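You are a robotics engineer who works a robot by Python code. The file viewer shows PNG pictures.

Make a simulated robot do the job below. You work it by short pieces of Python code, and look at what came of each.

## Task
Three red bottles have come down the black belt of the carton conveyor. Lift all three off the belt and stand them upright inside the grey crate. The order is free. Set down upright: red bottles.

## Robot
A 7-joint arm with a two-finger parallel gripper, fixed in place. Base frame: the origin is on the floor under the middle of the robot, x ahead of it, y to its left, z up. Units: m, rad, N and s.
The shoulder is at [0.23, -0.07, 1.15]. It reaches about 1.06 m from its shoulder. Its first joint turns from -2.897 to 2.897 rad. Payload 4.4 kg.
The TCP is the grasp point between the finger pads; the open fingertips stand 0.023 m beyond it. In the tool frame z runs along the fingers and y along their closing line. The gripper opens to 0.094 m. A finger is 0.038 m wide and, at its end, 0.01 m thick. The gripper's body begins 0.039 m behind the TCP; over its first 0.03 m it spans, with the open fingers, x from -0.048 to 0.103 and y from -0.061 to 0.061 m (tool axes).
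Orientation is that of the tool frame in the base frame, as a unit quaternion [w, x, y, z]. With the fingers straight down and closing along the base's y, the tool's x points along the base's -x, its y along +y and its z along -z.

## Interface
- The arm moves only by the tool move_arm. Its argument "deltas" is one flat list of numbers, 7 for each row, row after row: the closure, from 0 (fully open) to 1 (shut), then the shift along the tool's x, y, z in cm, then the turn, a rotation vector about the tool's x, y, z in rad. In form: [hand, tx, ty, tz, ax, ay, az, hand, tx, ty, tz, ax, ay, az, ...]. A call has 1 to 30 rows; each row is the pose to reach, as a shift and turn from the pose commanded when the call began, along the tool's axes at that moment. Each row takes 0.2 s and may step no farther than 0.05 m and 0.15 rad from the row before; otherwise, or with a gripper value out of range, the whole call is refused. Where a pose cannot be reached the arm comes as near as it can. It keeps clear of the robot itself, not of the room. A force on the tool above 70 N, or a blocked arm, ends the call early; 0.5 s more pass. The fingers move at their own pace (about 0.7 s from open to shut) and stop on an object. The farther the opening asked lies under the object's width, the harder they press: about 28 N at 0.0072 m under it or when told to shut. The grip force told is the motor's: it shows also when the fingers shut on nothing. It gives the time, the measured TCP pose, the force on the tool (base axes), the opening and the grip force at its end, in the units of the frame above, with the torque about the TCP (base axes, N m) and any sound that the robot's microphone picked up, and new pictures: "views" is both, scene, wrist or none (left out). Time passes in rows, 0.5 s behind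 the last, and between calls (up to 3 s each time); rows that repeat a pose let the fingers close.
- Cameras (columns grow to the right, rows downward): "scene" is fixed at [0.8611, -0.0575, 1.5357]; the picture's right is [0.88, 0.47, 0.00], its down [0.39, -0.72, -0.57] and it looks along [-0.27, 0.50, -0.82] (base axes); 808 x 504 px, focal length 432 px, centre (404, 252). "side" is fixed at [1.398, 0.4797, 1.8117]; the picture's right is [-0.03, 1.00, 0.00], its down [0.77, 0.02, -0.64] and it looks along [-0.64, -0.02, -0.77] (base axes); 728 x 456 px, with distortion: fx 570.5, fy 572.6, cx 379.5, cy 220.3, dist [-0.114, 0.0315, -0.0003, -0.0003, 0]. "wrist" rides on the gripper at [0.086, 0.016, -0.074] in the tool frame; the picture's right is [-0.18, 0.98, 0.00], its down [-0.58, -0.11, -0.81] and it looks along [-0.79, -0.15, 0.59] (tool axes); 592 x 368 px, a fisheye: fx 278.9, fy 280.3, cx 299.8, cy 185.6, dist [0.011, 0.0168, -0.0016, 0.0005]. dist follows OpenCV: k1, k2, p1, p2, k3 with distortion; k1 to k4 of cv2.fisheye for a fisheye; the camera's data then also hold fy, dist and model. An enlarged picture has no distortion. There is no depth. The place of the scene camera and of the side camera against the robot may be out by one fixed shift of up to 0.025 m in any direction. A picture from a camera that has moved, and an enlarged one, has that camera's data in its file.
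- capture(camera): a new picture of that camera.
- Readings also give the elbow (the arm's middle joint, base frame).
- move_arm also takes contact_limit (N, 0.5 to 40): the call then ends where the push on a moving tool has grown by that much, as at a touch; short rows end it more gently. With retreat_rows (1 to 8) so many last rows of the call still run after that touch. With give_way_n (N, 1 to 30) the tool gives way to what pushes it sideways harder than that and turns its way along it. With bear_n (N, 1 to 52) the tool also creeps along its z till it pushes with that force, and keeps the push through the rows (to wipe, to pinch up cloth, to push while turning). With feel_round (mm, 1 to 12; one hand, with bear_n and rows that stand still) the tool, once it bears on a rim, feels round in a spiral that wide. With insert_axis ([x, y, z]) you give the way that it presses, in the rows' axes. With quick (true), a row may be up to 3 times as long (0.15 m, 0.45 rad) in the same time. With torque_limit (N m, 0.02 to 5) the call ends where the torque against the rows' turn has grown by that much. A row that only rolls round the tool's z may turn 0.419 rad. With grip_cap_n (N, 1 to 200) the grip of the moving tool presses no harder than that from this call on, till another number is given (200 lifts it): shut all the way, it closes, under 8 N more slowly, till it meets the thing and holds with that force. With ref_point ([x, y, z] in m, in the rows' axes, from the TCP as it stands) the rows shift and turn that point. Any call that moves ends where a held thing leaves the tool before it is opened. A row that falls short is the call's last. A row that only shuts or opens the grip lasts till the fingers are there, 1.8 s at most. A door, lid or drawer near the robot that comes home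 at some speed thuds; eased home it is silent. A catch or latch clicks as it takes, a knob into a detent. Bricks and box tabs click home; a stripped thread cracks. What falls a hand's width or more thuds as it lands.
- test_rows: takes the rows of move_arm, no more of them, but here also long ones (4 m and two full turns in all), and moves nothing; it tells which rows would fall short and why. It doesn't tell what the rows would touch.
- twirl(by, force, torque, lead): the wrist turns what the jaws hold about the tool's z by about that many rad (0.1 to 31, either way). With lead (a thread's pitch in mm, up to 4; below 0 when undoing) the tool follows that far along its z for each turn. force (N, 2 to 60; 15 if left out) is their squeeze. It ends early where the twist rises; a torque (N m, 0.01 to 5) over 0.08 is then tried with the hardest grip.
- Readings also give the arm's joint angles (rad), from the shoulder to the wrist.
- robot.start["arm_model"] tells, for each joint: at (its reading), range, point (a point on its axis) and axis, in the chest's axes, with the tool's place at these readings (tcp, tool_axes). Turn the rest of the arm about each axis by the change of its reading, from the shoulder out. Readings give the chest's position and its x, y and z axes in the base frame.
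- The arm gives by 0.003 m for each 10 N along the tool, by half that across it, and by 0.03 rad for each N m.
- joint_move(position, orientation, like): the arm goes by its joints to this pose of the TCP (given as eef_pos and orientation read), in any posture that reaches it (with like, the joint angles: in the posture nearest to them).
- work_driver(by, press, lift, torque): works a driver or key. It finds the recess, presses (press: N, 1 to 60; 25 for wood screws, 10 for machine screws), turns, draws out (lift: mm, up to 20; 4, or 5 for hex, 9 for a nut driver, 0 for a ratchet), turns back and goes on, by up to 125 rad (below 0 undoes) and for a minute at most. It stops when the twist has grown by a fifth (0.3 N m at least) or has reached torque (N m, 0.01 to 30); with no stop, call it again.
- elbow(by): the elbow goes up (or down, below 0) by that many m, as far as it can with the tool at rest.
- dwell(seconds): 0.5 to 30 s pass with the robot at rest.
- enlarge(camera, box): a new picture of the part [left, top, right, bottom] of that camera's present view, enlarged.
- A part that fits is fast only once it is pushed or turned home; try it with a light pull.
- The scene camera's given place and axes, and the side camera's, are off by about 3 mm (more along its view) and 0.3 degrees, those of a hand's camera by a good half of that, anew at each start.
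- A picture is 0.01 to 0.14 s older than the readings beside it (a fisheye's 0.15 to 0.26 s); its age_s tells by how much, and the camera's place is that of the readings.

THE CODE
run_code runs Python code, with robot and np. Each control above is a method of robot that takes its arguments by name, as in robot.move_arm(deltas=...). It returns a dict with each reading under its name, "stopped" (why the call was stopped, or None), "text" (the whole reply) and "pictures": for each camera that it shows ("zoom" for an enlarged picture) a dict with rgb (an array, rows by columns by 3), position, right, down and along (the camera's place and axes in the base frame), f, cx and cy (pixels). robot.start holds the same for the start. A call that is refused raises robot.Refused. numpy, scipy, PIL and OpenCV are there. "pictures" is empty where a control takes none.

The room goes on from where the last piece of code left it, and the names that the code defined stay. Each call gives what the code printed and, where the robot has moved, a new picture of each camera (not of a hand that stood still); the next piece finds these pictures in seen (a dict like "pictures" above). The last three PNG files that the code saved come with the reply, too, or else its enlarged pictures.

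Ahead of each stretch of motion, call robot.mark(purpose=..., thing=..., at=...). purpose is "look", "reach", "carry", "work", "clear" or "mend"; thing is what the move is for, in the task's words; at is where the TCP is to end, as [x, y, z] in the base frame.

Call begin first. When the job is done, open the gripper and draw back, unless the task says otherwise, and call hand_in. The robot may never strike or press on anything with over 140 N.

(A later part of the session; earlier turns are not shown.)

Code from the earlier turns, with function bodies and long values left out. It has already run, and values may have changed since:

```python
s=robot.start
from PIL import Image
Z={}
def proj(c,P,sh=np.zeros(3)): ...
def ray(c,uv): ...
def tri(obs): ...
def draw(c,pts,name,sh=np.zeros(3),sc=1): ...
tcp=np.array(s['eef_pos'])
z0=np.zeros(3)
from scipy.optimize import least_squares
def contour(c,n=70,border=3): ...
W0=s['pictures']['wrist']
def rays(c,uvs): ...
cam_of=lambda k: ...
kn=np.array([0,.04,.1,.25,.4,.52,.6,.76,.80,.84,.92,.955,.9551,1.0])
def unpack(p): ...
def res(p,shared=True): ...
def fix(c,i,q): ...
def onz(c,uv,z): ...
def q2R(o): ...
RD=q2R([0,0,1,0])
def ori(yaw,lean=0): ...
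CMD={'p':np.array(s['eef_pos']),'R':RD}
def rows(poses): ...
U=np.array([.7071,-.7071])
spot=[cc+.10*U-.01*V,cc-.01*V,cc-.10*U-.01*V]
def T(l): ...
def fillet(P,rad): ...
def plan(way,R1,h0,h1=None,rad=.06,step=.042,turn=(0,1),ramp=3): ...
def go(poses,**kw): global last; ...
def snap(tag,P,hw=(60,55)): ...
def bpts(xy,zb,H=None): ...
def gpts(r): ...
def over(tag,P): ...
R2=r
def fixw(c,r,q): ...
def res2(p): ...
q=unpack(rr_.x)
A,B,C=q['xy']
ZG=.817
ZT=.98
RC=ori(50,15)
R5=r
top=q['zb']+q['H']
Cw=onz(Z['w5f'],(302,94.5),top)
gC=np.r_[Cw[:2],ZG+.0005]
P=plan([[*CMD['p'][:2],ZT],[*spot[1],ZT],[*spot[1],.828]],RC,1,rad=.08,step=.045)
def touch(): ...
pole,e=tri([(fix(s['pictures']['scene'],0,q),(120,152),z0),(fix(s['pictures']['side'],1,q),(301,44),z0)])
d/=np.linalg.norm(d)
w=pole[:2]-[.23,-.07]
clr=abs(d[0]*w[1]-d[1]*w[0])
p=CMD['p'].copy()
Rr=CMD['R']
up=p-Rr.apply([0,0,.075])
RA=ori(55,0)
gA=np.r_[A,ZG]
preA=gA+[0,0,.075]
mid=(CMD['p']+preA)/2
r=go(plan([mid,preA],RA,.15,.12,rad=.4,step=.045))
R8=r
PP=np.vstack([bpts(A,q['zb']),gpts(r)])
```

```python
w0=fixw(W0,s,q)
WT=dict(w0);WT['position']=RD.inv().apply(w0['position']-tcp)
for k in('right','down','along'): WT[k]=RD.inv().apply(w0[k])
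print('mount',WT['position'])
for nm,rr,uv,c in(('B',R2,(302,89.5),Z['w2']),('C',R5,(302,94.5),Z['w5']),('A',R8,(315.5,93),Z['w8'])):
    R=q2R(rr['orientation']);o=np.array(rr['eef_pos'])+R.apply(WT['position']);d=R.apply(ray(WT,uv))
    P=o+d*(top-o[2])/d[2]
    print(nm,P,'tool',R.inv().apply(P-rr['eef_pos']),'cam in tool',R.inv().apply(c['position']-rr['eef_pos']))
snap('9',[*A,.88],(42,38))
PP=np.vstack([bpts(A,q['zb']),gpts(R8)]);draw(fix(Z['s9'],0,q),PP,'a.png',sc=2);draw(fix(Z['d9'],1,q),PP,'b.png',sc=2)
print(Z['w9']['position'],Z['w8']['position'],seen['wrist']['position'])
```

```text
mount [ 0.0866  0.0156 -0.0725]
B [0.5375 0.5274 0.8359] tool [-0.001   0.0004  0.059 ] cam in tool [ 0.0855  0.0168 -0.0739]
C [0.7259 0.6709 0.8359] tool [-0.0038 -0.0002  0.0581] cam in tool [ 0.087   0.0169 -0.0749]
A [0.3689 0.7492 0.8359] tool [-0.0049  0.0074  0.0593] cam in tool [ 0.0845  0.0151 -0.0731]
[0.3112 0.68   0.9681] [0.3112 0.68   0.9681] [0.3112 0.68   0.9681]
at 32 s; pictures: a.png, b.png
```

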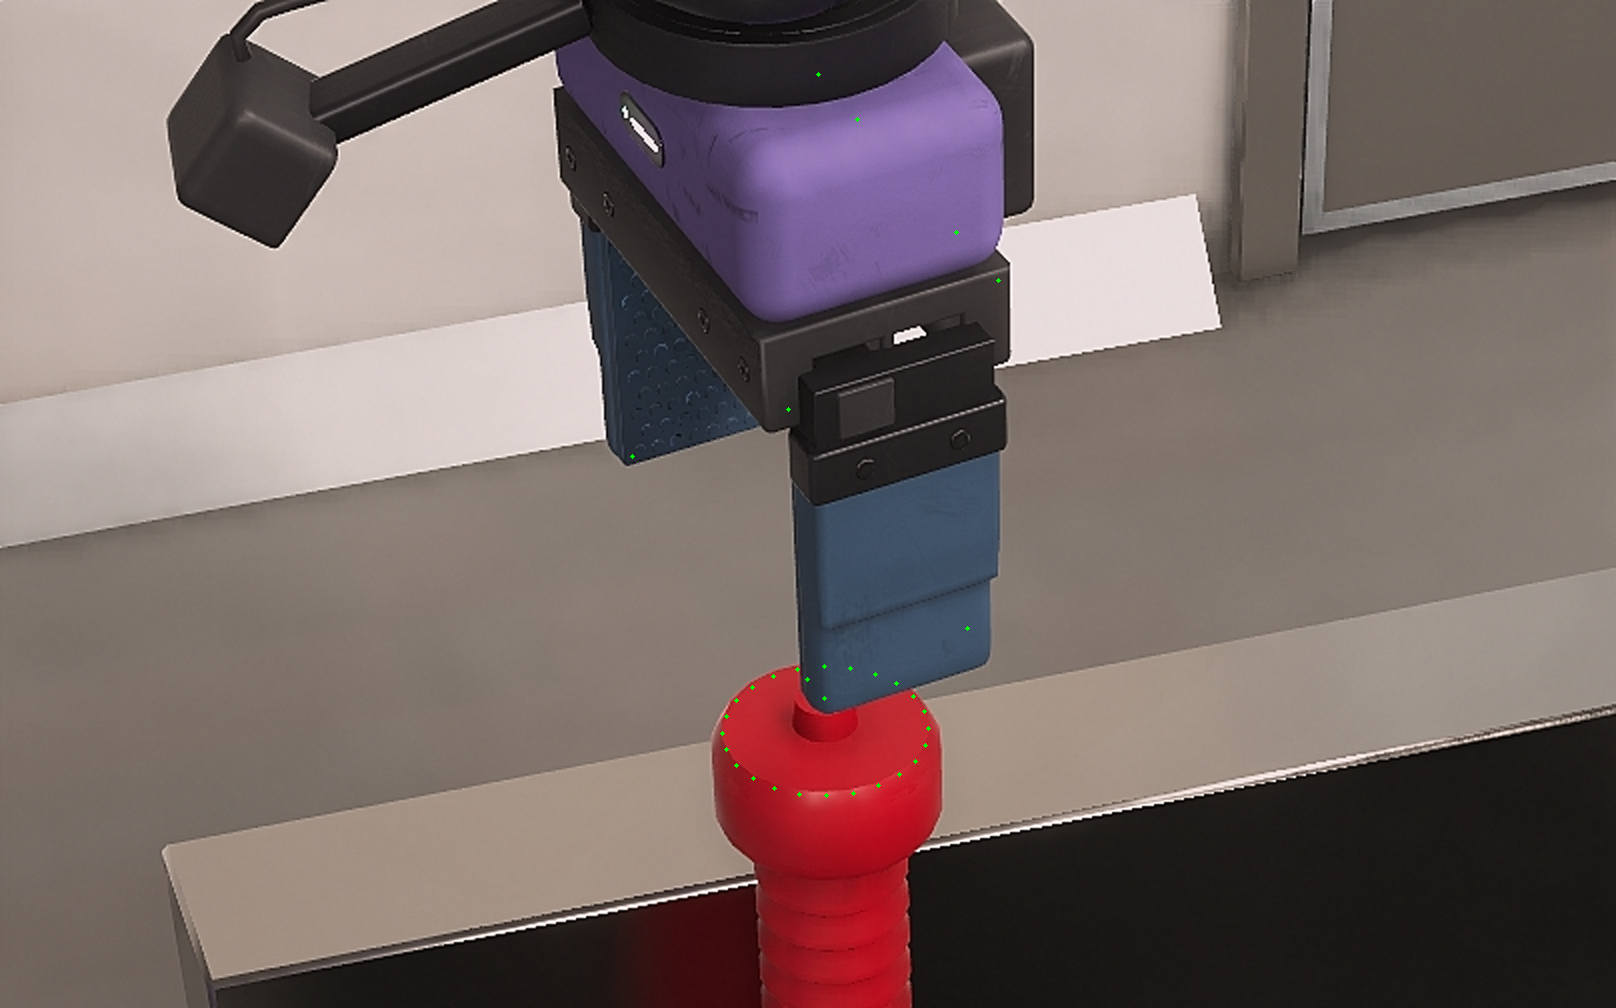

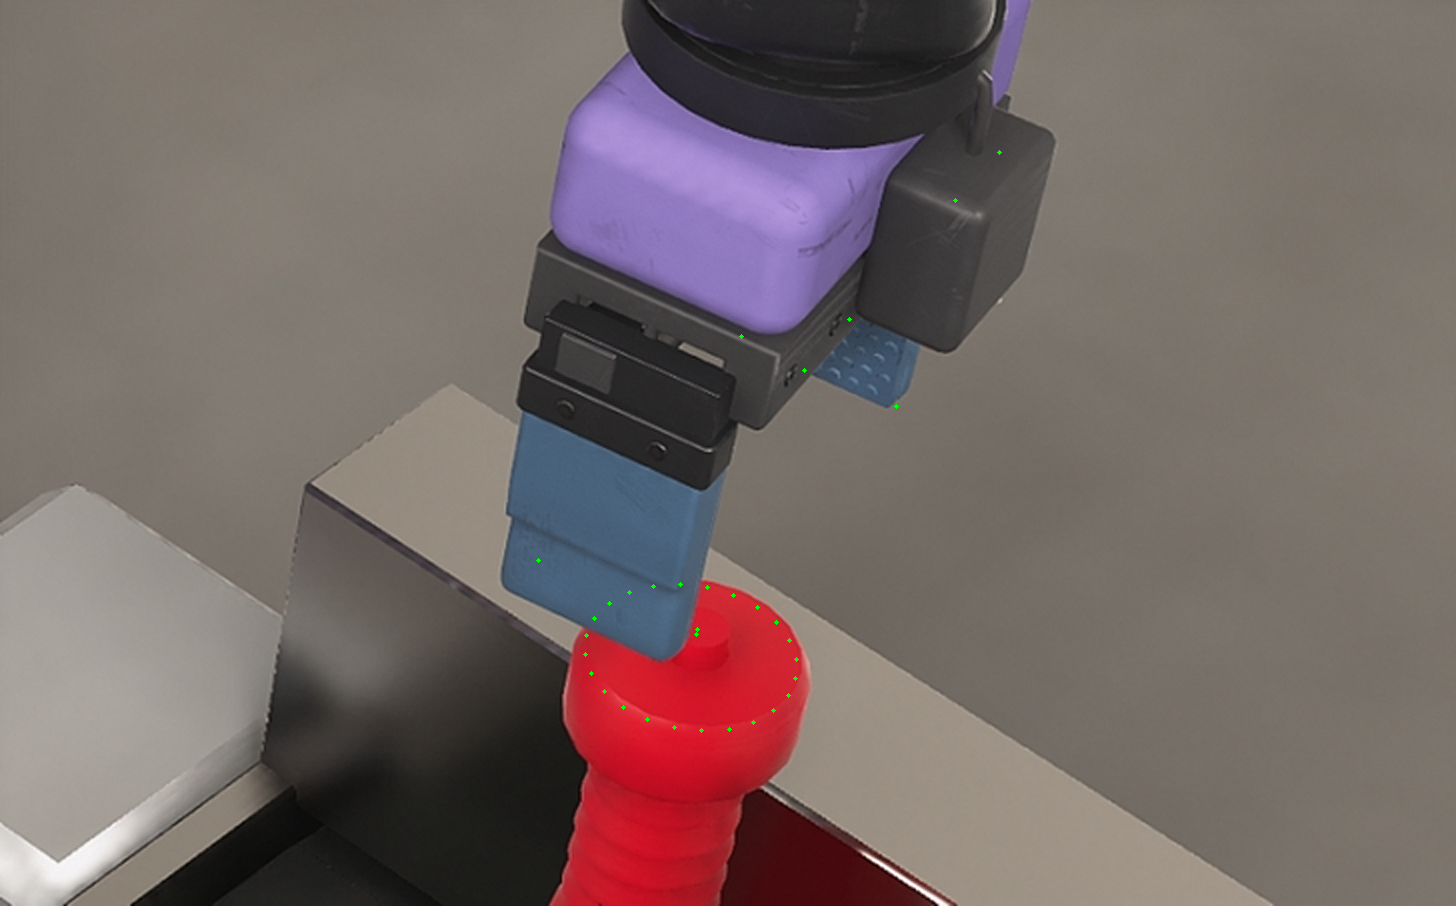

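```python
R=q2R(R8['orientation']);pe=np.array(R8['eef_pos']);xs,zs,y1,y2=q['g'][:4]
cs,cd=fix(Z['s9'],0,q),fix(Z['d9'],1,q)
def local(c,obs):
    E=[]
    for v,uv in obs:
        P=pe+R.apply(v);d=ray(c,np.array(uv)/2);e=P-c['position'];E.append(e-d*(d@e))
    return np.mean(E,0)
ss=local(cs,[([xs,y1,-zs],(570,158)),([xs,y2,-zs],(608,204)),([xs,-y2,-zs],(703,320)),([xs,-y1,-zs],(743,370))])
sd=local(cd,[([-xs,-y1,-zs],(790,376)),([-xs,-y2,-zs],(835,325))])
cw=dict(WT);cw['position']=pe+R.apply(WT['position'])
for k in('right','down','along'): cw[k]=R.apply(WT[k])
print(ss,sd)
print(tri([(cs,(413,349),ss),(cd,(350,316),sd)]))
print(tri([(cs,(413,349),ss),(cd,(350,316),sd),(cw,(315.5,93),z0)]))
```

```text
[-0.001   0.0008  0.002 ] [-0.0002  0.0033  0.0013]
(array([0.3735, 0.7468, 0.8345]), [0.00037436331510888035, 0.00037436331510870243])
(array([0.371 , 0.7494, 0.8323]), [0.000715816192879557, 0.0020184714775958556, 0.001726992693595639])
at 32 s; pictures: none, as the robot has not moved
```

```python
gA=np.array([.3698,.7493,.817])
CMD['p']=pe.copy()
robot.mark(purpose='reach',thing='red bottle',at=[float(x) for x in gA])
P=plan([gA+[0,0,.045],gA],RA,.12,.2,step=.03,ramp=2,rad=.03)+[(1,gA,RA)]
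r=go(P);GA=r
snap('10',[*A,.78],(55,50))
Image.fromarray(Z['s10']['rgb']).save('a.png');Image.fromarray(Z['d10']['rgb']).save('b.png')
```

```text
{'stopped': None, 't': 35.8, 'eef_pos': [0.3709, 0.7509, 0.8164], 'orientation': [0.001, -0.462, 0.887, 0.003], 'contact_force': [0.2, -0.7, 0.7], 'ft_torque': [0.02, -0.01, 0.01], 'width': 0.0003, 'grasp_force': 0.1, 'joint angles': [-1.344, 1.391, 0.159, 0.787, -0.188, 0.967, 0.518], "joints allow a turn about the tool's z of": [2.793, -3.84]}
   err [ 0.0011  0.0016 -0.0006] [0.0062 0.001  0.0005]
at 36 s; pictures: scene, wrist, side, a.png, b.png
```

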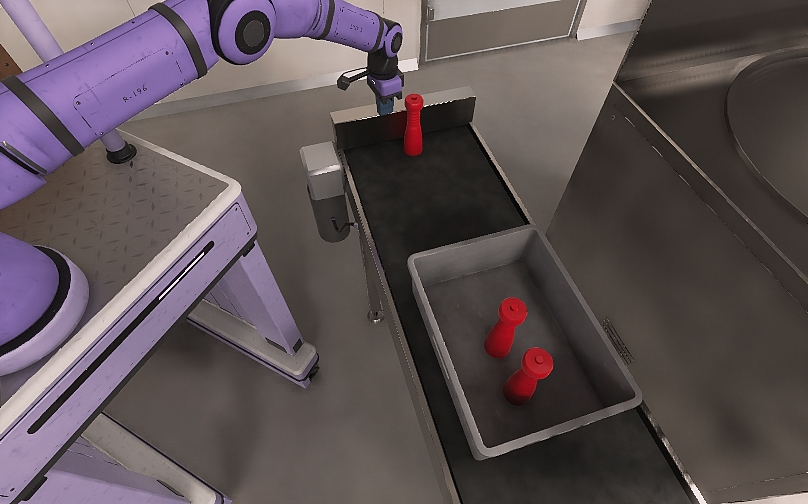

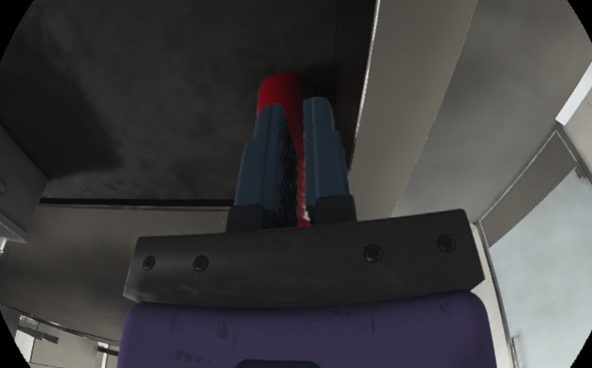

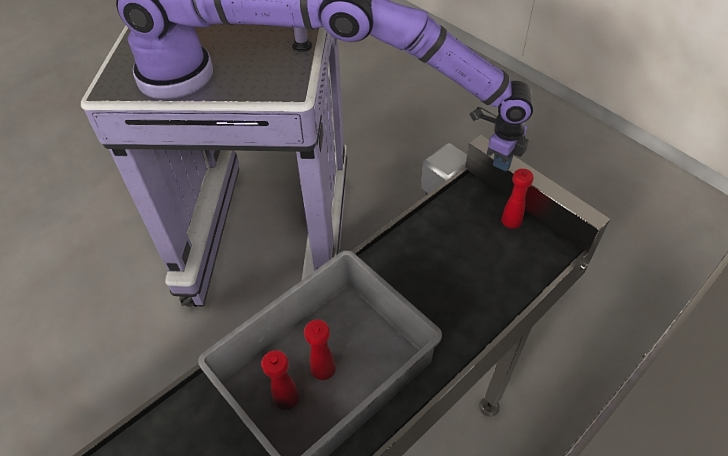

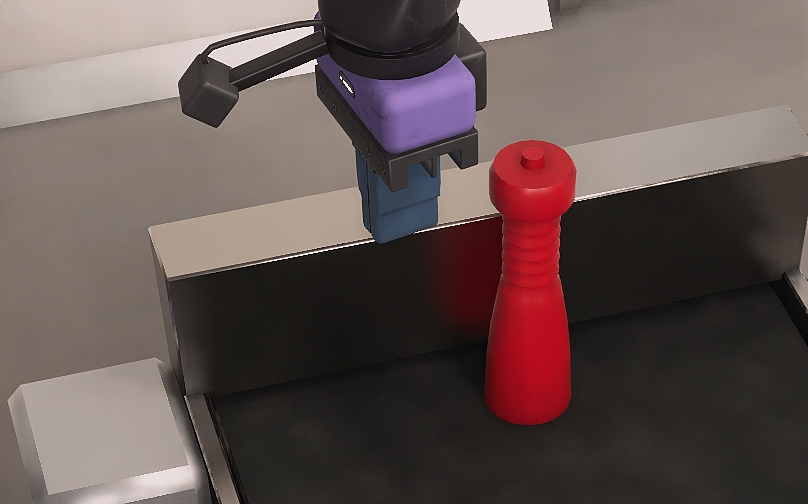

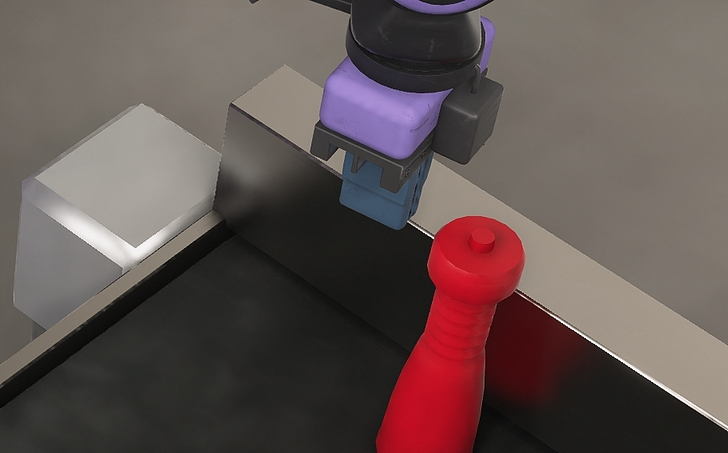

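```python
print(GA['text'])
P1,e=tri([(fix(Z['s10'],0,q),(532,153),z0),(fix(Z['d10'],1,q),(483,235),z0)]);print(P1,e)
print(onz(fix(Z['s10'],0,q),(532,153),top),onz(fix(Z['d10'],1,q),(483,235),top))
snap('11',[*P1[:2],.77],(45,42))
PP=np.vstack([bpts(P1[:2],q['zb']),gpts(GA)])
draw(fix(Z['s11'],0,q),PP,'a.png',sc=2);draw(fix(Z['d11'],1,q),PP,'b.png',sc=2)
def wcam(c,rr):
    R=q2R(rr['orientation']);d=dict(c);d['position']=np.array(rr['eef_pos'])+R.apply(WT['position'])
    for k in('right','down','along'): d[k]=R.apply(WT[k])
    return d
A2=P1[:2]+(gA[:2]-A);print(A2,A2-gA[:2])
draw(wcam(Z['w11'],GA),bpts(A2,q['zb']),'c.png',sc=2)
```

```text
t: 35.8
eef_pos: [0.3709, 0.7509, 0.8164]
orientation: [0.001, -0.462, 0.887, 0.003]
contact_force: [0.2, -0.7, 0.7]
ft_torque: [0.02, -0.01, 0.01]
width: 0.0003
grasp_force: 0.1
joint angles: [-1.344, 1.391, 0.159, 0.787, -0.188, 0.967, 0.518]
elbow: [0.3296, 0.3866, 1.1913]
joints allow a turn about the tool's z of: [2.793, -3.84]
chest position: [0.2313, 0.001, 1.1499]
chest axes: [[1.0, 0.0, -0.001], [0.0, 1.0, -0.0012], [0.001, 0.0012, 1.0]]
[0.4318 0.7897 0.8357] [0.0001731899958562403, 0.0001731899958562977]
[0.4321 0.7892 0.8359] [0.4318 0.7897 0.8359]
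[0.4255 0.7969] [0.0557 0.0476]
at 36 s; pictures: a.png, b.png, c.png
```

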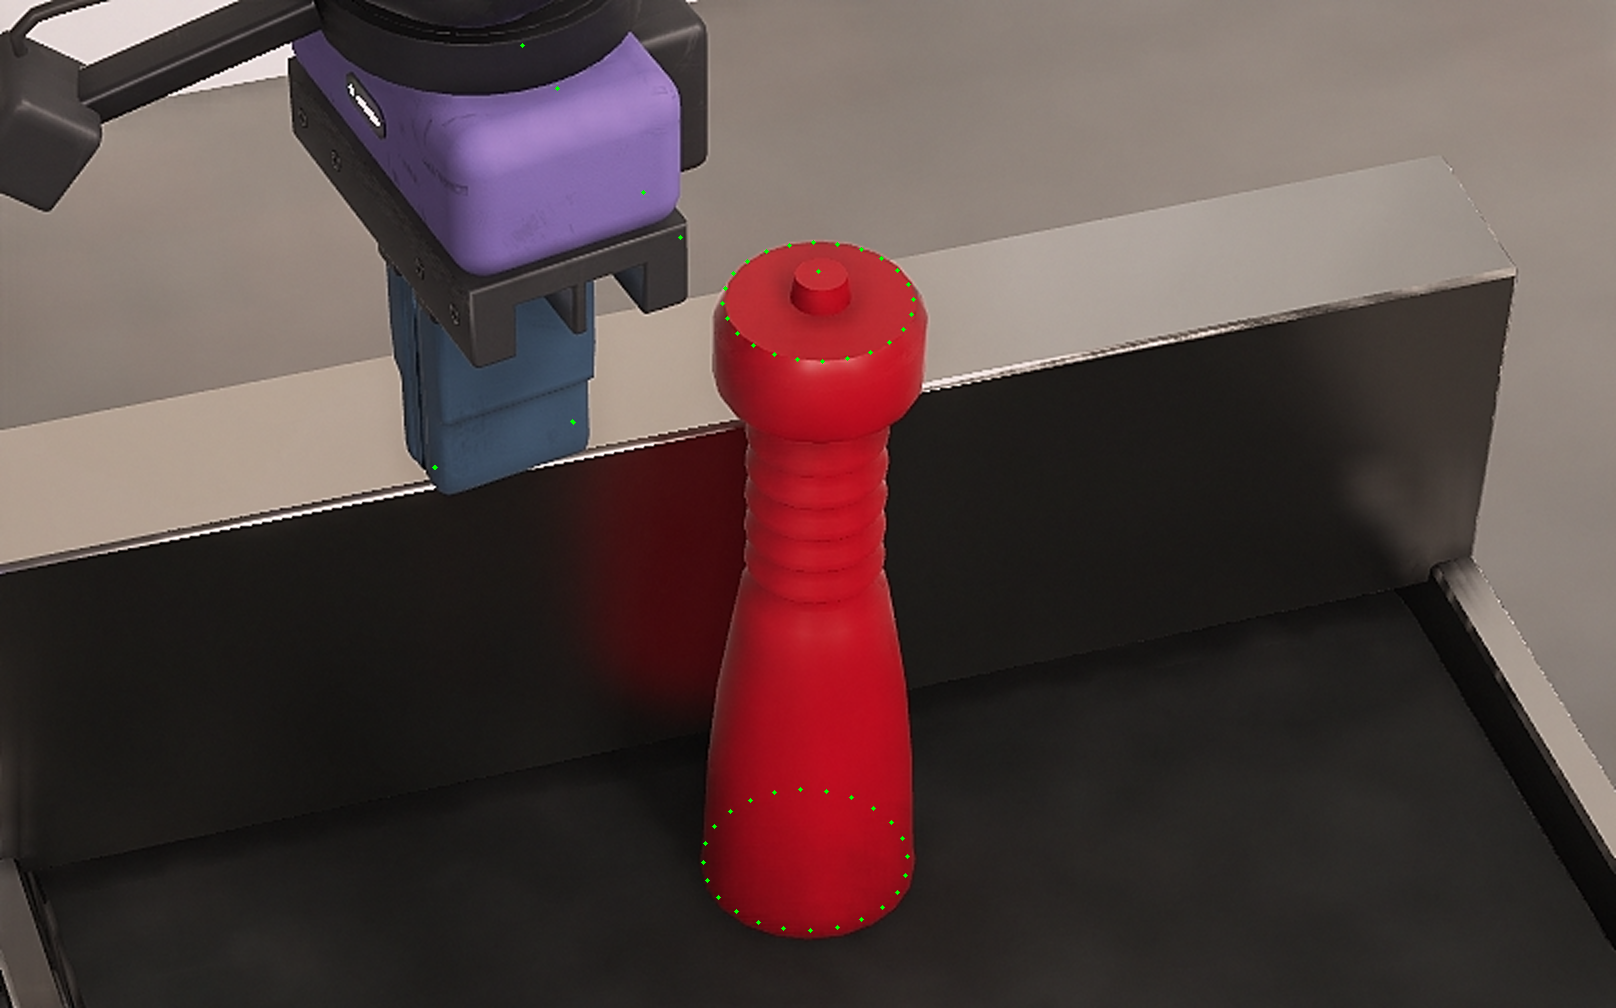

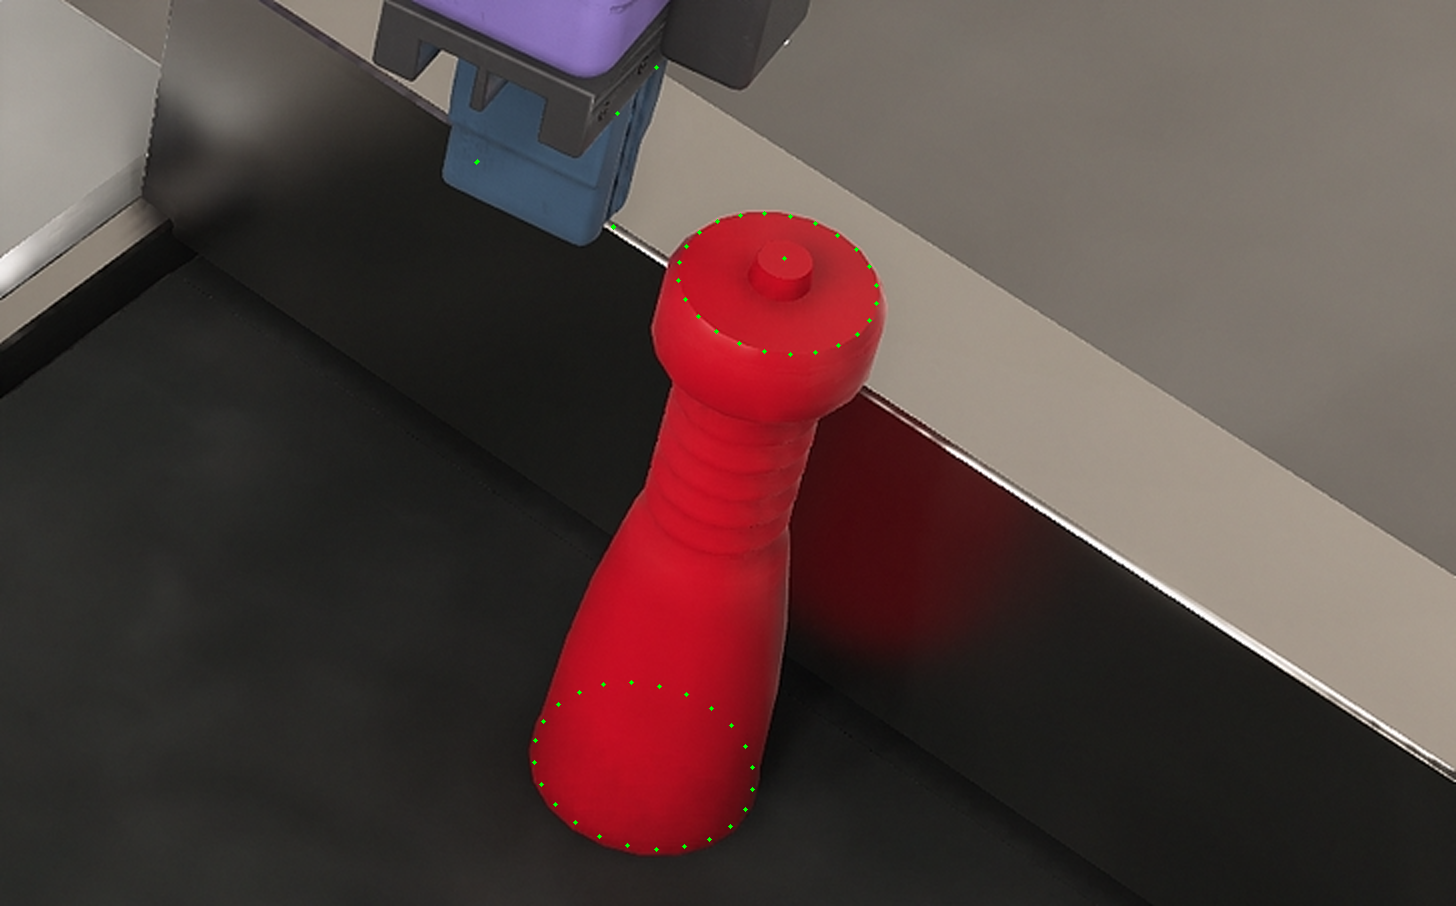

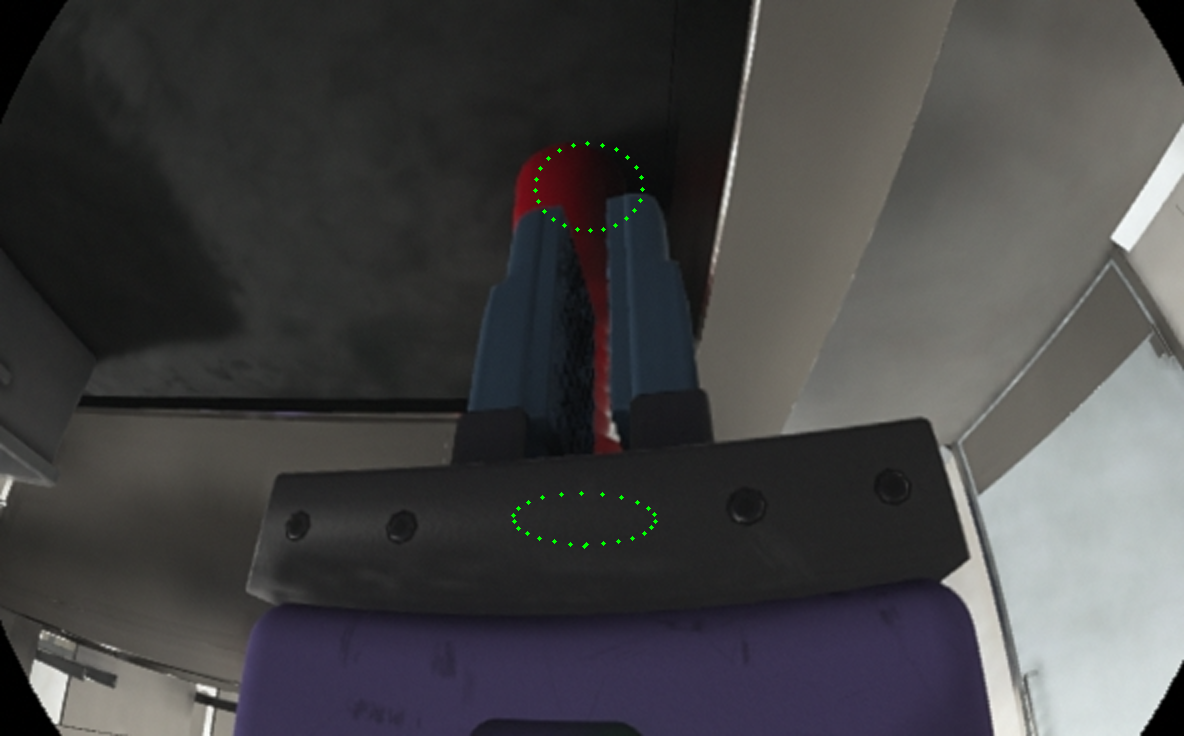

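```python
CMD['p']=np.array(GA['eef_pos'])
RA=ori(55,15);gA2=np.array([.4295,.7925,.817]);fw=np.array([np.cos(np.radians(55)),np.sin(np.radians(55)),0])
pre=gA2-.06*fw+[0,0,.004]
t=robot.test_rows(deltas=rows([(0,pre,RA),(0,gA2,RA),(0,[*gA2[:2],ZT],RA),(0,[*spot[2],ZT],ori(48,15)),(0,[*spot[2],.815],ori(48,15))]))['text'];print(t)
assert 'every row' in t
robot.mark(purpose='mend',thing='red bottle',at=[float(x) for x in gA2])
r=go(plan([pre],RA,0,step=.012,ramp=2));R12=r
snap('12',[*gA2[:2],.82],(50,45))
draw(wcam(Z['w12'],r),bpts(gA2,q['zb']),'c.png',sc=2)
```

```text
every row is in reach
{'stopped': None, 't': 37.0, 'eef_pos': [0.3965, 0.7431, 0.8218], 'orientation': [0.116, -0.458, 0.879, 0.061], 'contact_force': [0.7, 0.1, -0.2], 'ft_torque': [0.02, -0.01, -0.01], 'width': 0.094, 'grasp_force': 0.0, 'joint angles': [-1.375, 1.271, 0.04, 1.061, -0.265, 0.581, 0.628], "joints allow a turn about the tool's z of": [2.967, -4.014]}
   err [ 0.0014 -0.0003  0.0008] [0.0015 0.0002 0.0009]
Traceback (most recent call last):
  File "code22", line 10, in <module>
    draw(wcam(Z['w12'],r),bpts(gA2,q['zb']),'c.png',sc=2)
                          ~~~~^^^^^^^^^^^^^
  File "code9", line 39, in bpts
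    return np.array([[xy[0]+r*np.cos(t),xy[1]+r*np.sin(t),zb+z*H] for r,z in((.026,0),(.0215,.955)) for t in a]+[[*xy,zb+H]])
           ~~~~~~~~^^^^^^^^^^^^^^^^^^^^^^^^^^^^^^^^^^^^^^^^^^^^^^^^^^^^^^^^^^^^^^^^^^^^^^^^^^^^^^^^^^^^^^^^^^^^^^^^^^^^^^^^^^
ValueError: setting an array element with a sequence. The requested array has an inhomogeneous shape after 1 dimensions. The detected shape was (49,) + inhomogeneous part.
at 37 s; pictures: scene, wrist, side, 075_zoom.png, 076_zoom.png
```

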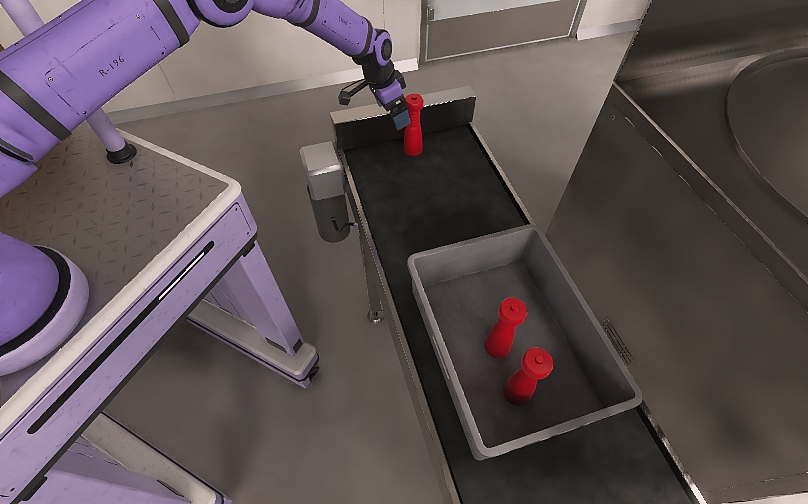

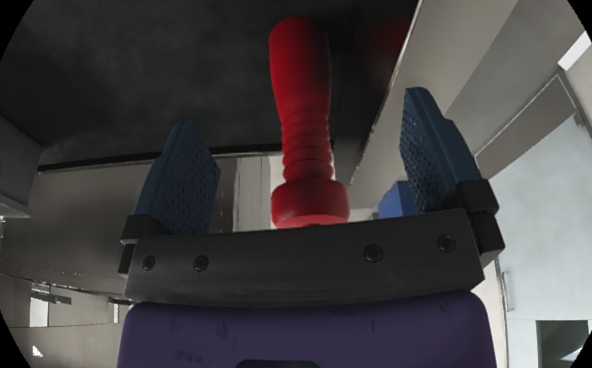

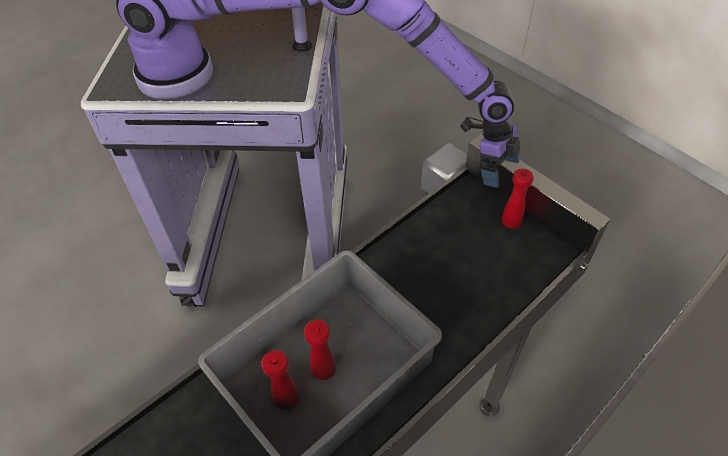

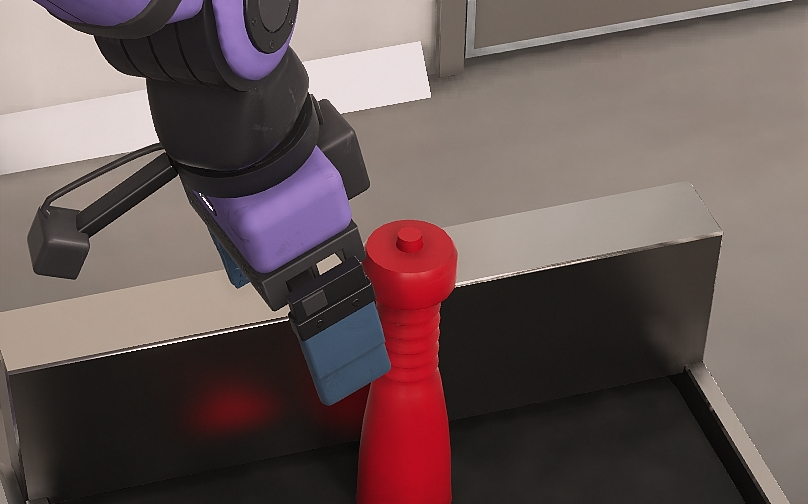

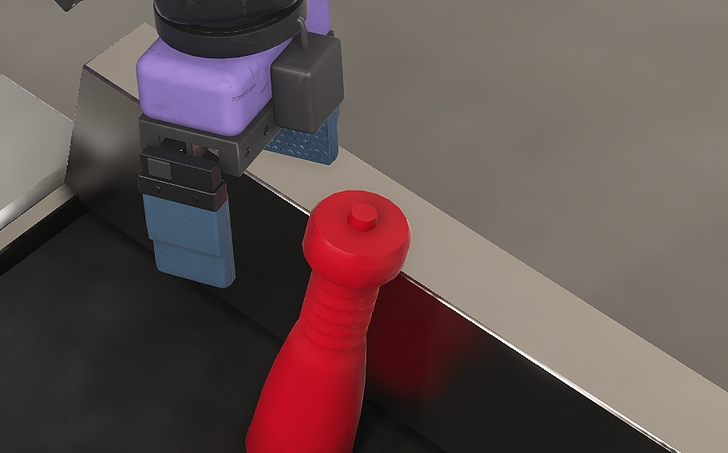

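```python
cw=wcam(Z['w12'],R12)
sil=np.array([(271,200),(349,200),(269,48),(298,16.5),(271.5,215),(349.5,212),(283,165),(333,165)])
zz=np.unique(np.r_[np.linspace(0,1,200),kn]);rr=np.interp(zz,kn,q['r']);zz=q['zb']+zz*q['H']
D=rays(cw,sil);O=cw['position'];t=(zz[None]-O[2])/D[:,2:3]
f=lambda xy:(np.hypot(O[0]+t*D[:,0:1]-xy[0],O[1]+t*D[:,1:2]-xy[1])-rr).min(1)
o=least_squares(f,gA2[:2]);print(o.x,o.fun)
draw(cw,bpts(o.x,q['zb']),'c.png',sc=2)
```

```text
[0.4365 0.7913] [ 0.0007  0.0006  0.0005 -0.0003  0.0002  0.0003 -0.      0.0005]
at 37 s; pictures: c.png
```

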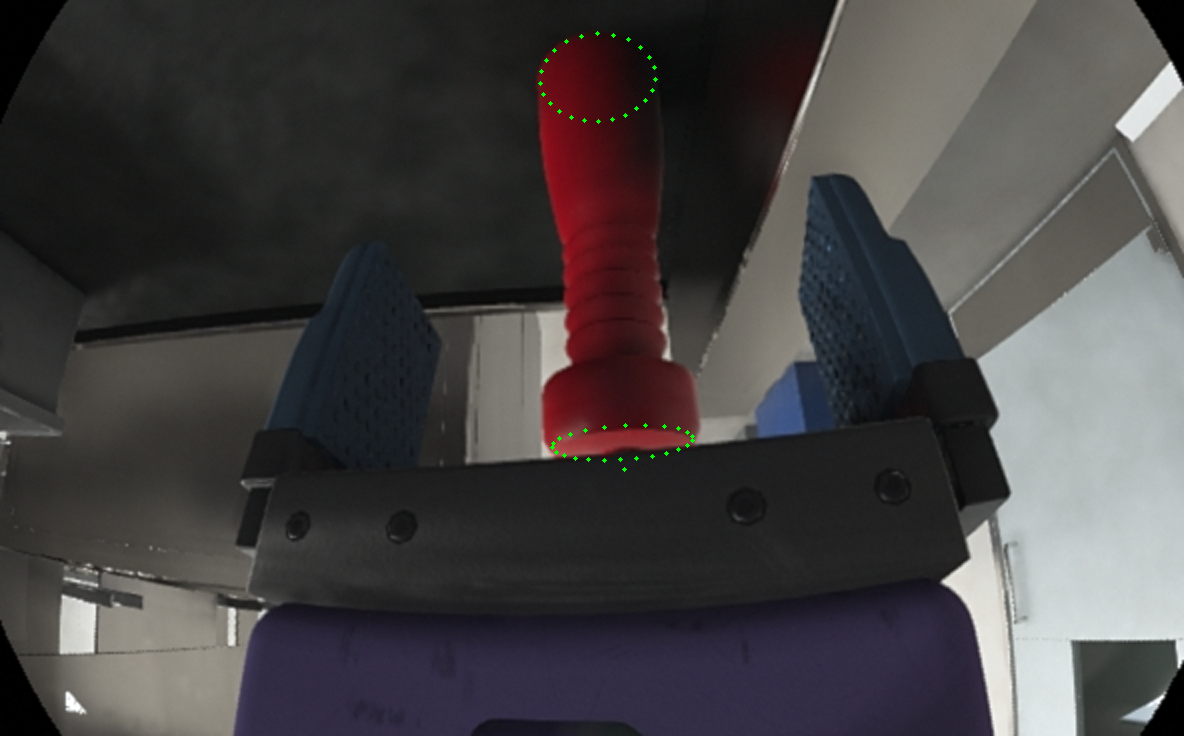

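```python
CMD['p']=np.array(R12['eef_pos']);gA2=np.array([.4355,.790,.817])
robot.mark(purpose='mend',thing='red bottle',at=[float(x) for x in gA2])
r=go(plan([gA2],RA,0,.1,step=.022,ramp=2))
assert not r['stopped']
im=robot.capture(camera='wrist')['pictures']['wrist']['rgb'].astype(float)
m=(im[...,0]>2*im[...,1]+8)&(im[...,0]>35);xs_=np.where(m[155:170].mean(0)>.5)[0];print(xs_.min(),xs_.max())
if abs((xs_.min()+xs_.max())/2-300)<8 and xs_.max()-xs_.min()>100:
    r=go([(1,gA2,RA)]);GA=r
snap('13',[*gA2[:2],.78],(55,50))
Image.fromarray(Z['s13']['rgb']).save('a.png');Image.fromarray(Z['d13']['rgb']).save('b.png')
```

```text
{'stopped': None, 't': 38.8, 'eef_pos': [0.434, 0.7899, 0.8162], 'orientation': [0.116, -0.458, 0.879, 0.061], 'contact_force': [0.4, 0.0, -0.6], 'ft_torque': [-0.04, 0.01, -0.03], 'width': 0.0836, 'grasp_force': 0.0, 'joint angles': [-1.332, 1.429, 0.082, 0.709, -0.251, 0.771, 0.532], "joints allow a turn about the tool's z of": [2.793, -3.84]}
   err [-0.0015 -0.0001 -0.0008] [0.0015 0.0002 0.0009]
248 341
at 39 s; pictures: scene, wrist, side, a.png, b.png
```

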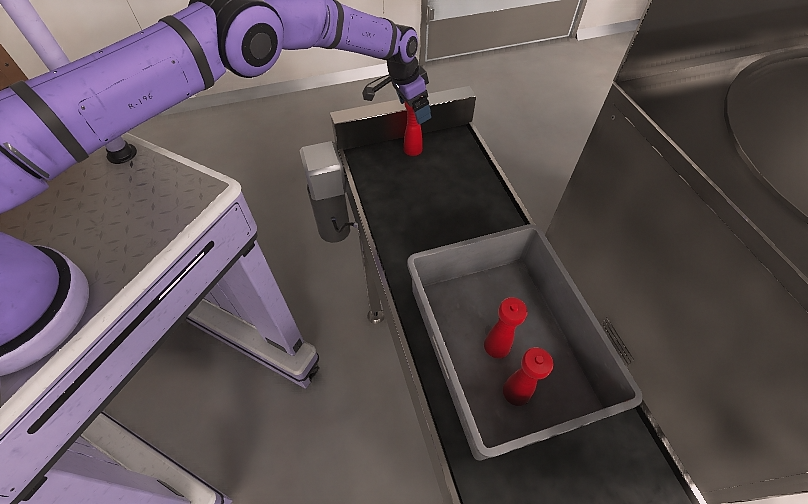

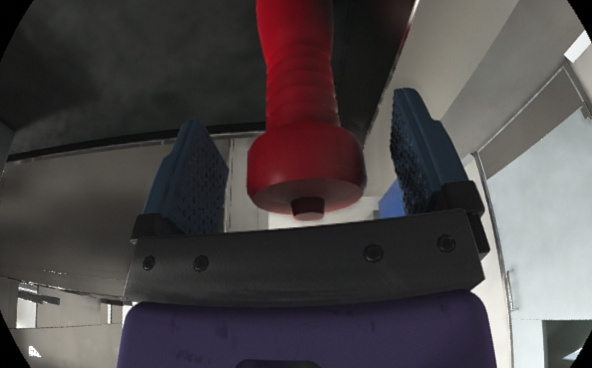

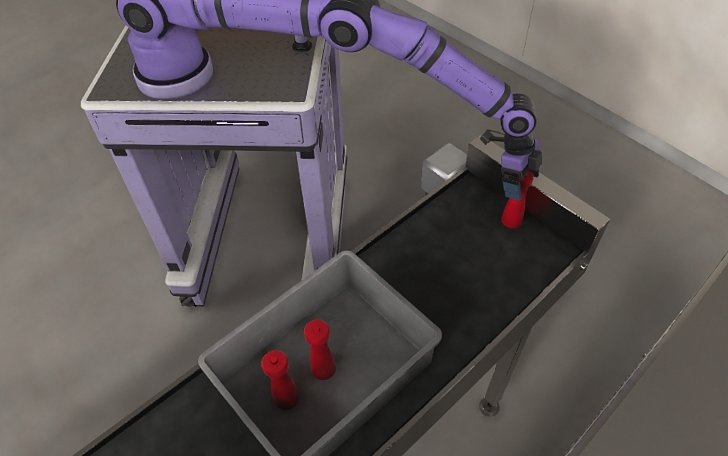

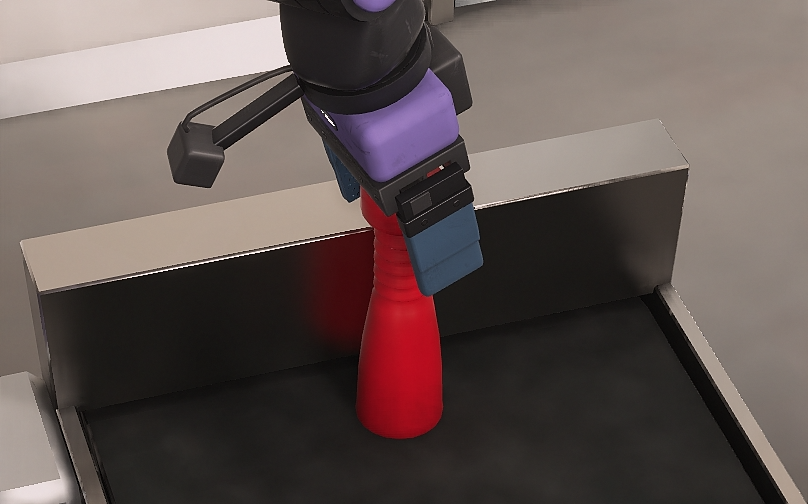

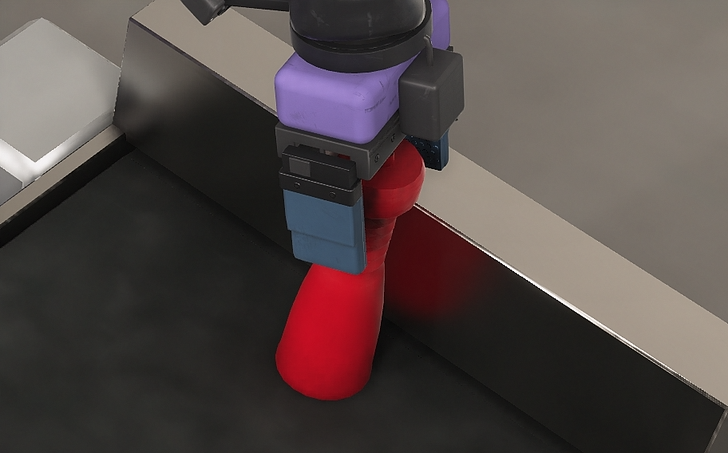

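```python
g=CMD['p']+RA.apply([0,.0015,0])
r=go([(.25,g,RA),(1,g,RA)]);GA=r
```

```text
{'stopped': None, 't': 41.0, 'eef_pos': [0.4328, 0.7909, 0.815], 'orientation': [0.114, -0.459, 0.879, 0.06], 'contact_force': [0.5, 0.2, 1.2], 'ft_torque': [-0.04, -0.03, 0.05], 'width': 0.0469, 'grasp_force': 16.5, 'joint angles': [-1.333, 1.436, 0.082, 0.691, -0.25, 0.782, 0.531], "joints allow a turn about the tool's z of": [2.793, -3.84]}
   err [-0.0015  0.     -0.002 ] [-0.0023  0.0026  0.0027]
at 41 s; pictures: scene, wrist, side
```

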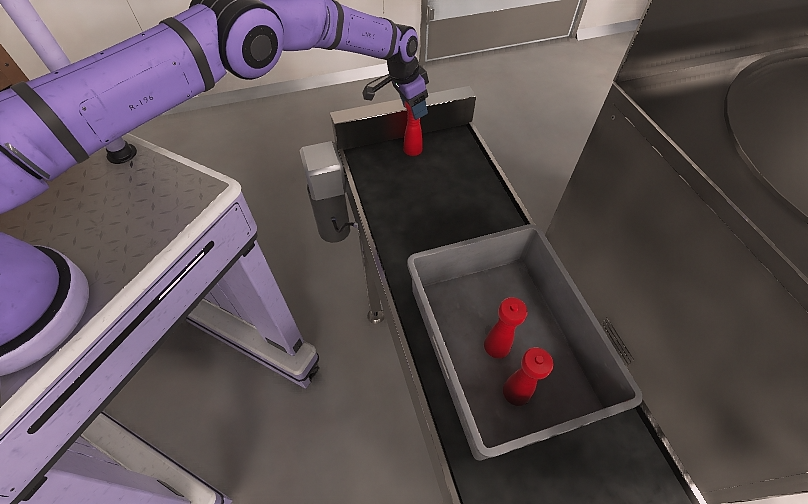

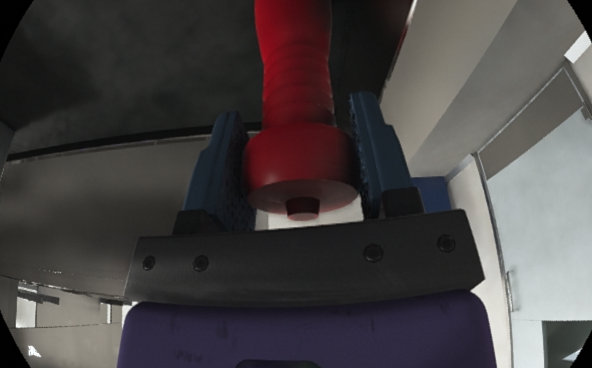

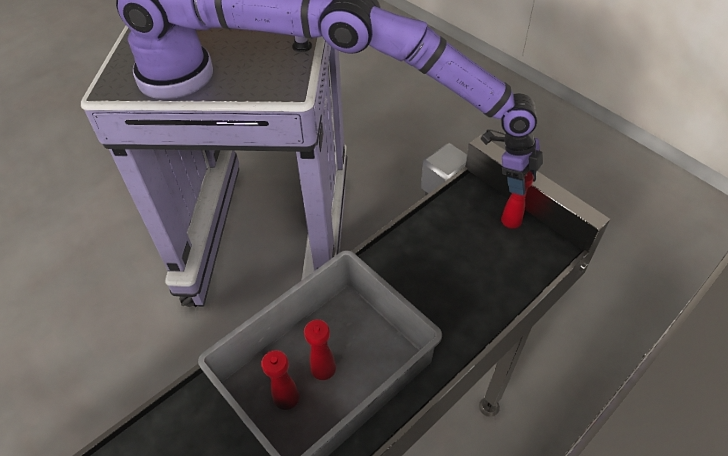

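```python
CMD['p']=np.array(r['eef_pos'])
robot.mark(purpose='carry',thing='red bottle',at=[float(spot[2][0]),float(spot[2][1]),.819])
P=plan([[*(CMD['p'][:2]+.015*U),ZT],[*spot[2],ZT],[*spot[2],.829]],ori(48,15),1,rad=[(.12,.18),(.08,.08)],step=.045)
r=go(P)
assert not r['stopped'] and r['width']>.044
r=touch()
snap('14',[*spot[2],.76],(90,70))
PP=bpts(r['eef_pos'][:2],q['zb']+r['eef_pos'][2]-.815)
draw(fix(Z['s14'],0,q),PP,'a.png');draw(fix(Z['d14'],1,q),PP,'b.png')
```

```text
{'stopped': None, 't': 45.5, 'eef_pos': [0.7898, 0.4112, 0.829], 'orientation': [0.118, -0.405, 0.905, 0.057], 'contact_force': [0.5, 0.3, -0.7], 'ft_torque': [0.01, 0.05, 0.02], 'width': 0.0469, 'grasp_force': 16.7, 'joint angles': [-0.599, 1.1, 0.159, 1.482, -0.278, 0.318, 0.065], "joints allow a turn about the tool's z of": [4.014, -3.665]}
   err [0.0026 0.0001 0.    ] [0.0057 0.005  0.0048]
{'stopped': "stopped in row 6: the force on the tool changed by as much as was asked; the commanded pose now lies on the row's line, as far along as the tool got", 't': 47.2, 'eef_pos': [0.7899, 0.4114, 0.8208], 'orientation': [0.118, -0.405, 0.905, 0.057], 'contact_force': [0.3, 0.1, 0.6], 'ft_torque': [0.01, -0.02, 0.0], 'width': 0.0469, 'grasp_force': 16.6, 'joint angles': [-0.602, 1.115, 0.154, 1.473, -0.278, 0.309, 0.066], "joints allow a turn about the tool's z of": [4.014, -3.665], 'stopped in row 6': "the force on the tool changed by as much as was asked; the commanded pose now lies on the row's line, as far along as the tool got"}
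   err [0. 0. 0.] [0. 0. 0.]
at 47 s; pictures: scene, wrist, side, a.png, b.png
```

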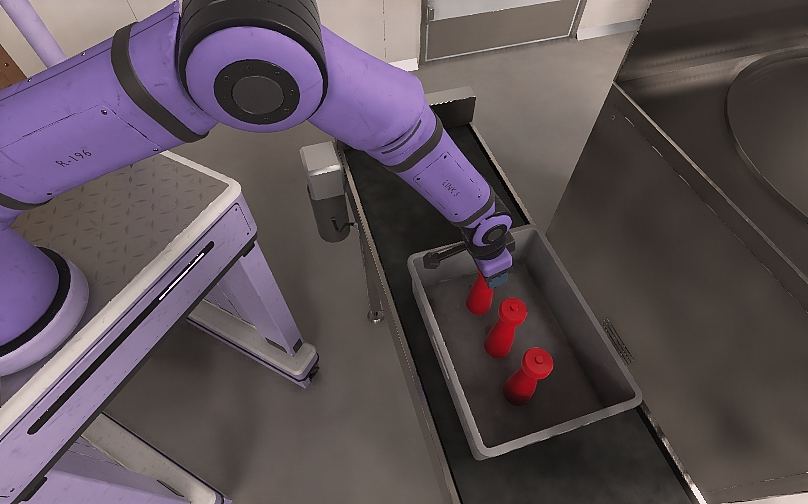

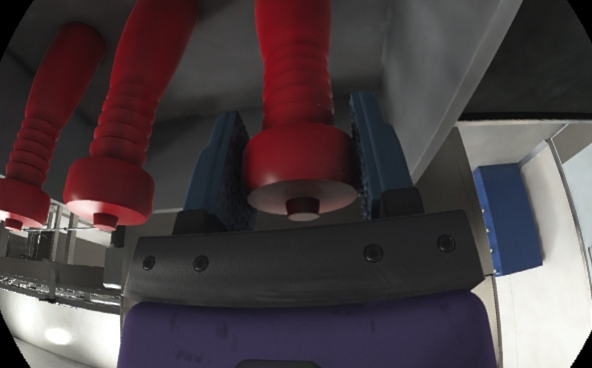

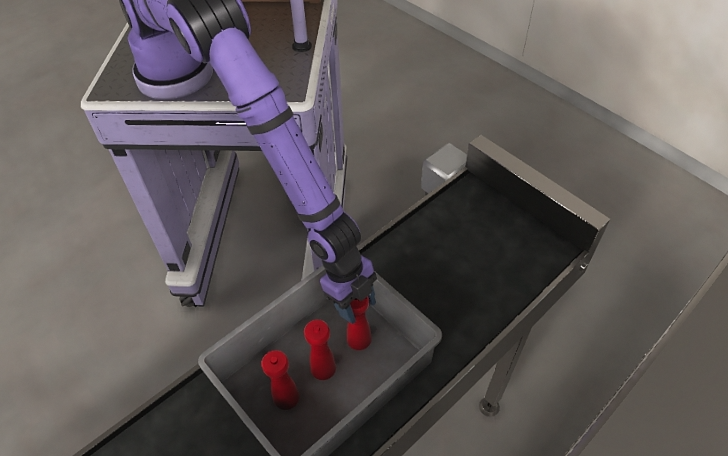

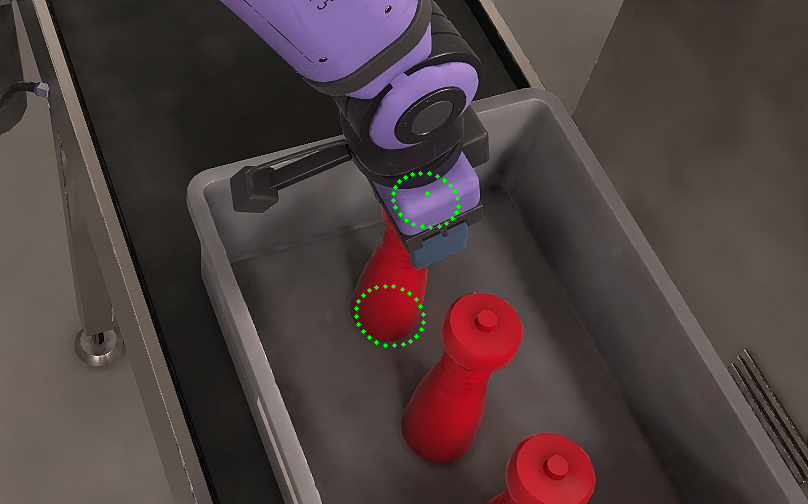

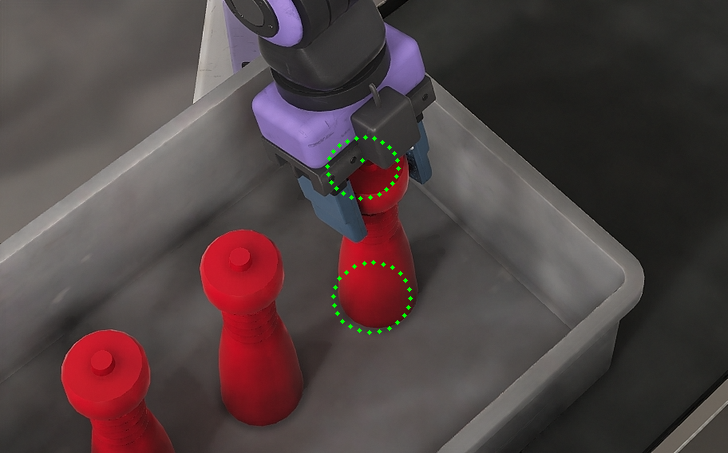

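```python
p=CMD['p'].copy();Rr=CMD['R'];up=p-Rr.apply([0,0,.17])
robot.mark(purpose='clear',thing='red bottle',at=[float(x) for x in up])
r=go([(.15,p,Rr)]+plan([up],Rr,.15,0,step=.04,ramp=2,turn=(.3,1)))
a=robot.enlarge(camera='scene',box=[385,210,665,470]);b=robot.enlarge(camera='side',box=[170,240,470,456])
```

```text
{'stopped': None, 't': 49.3, 'eef_pos': [0.7594, 0.3768, 0.9851], 'orientation': [0.122, -0.404, 0.905, 0.058], 'contact_force': [0.8, 0.2, -0.4], 'ft_torque': [0.02, 0.02, -0.03], 'width': 0.0935, 'grasp_force': 0.1, 'joint angles': [-0.545, 0.784, 0.208, 1.7, -0.246, 0.412, 0.047], "joints allow a turn about the tool's z of": [4.014, -3.665]}
   err [-0.002  -0.0008  0.0001] [ 0.0053 -0.0063 -0.002 ]
at 49 s; pictures: scene, wrist, side, 094_zoom.png, 095_zoom.png
```

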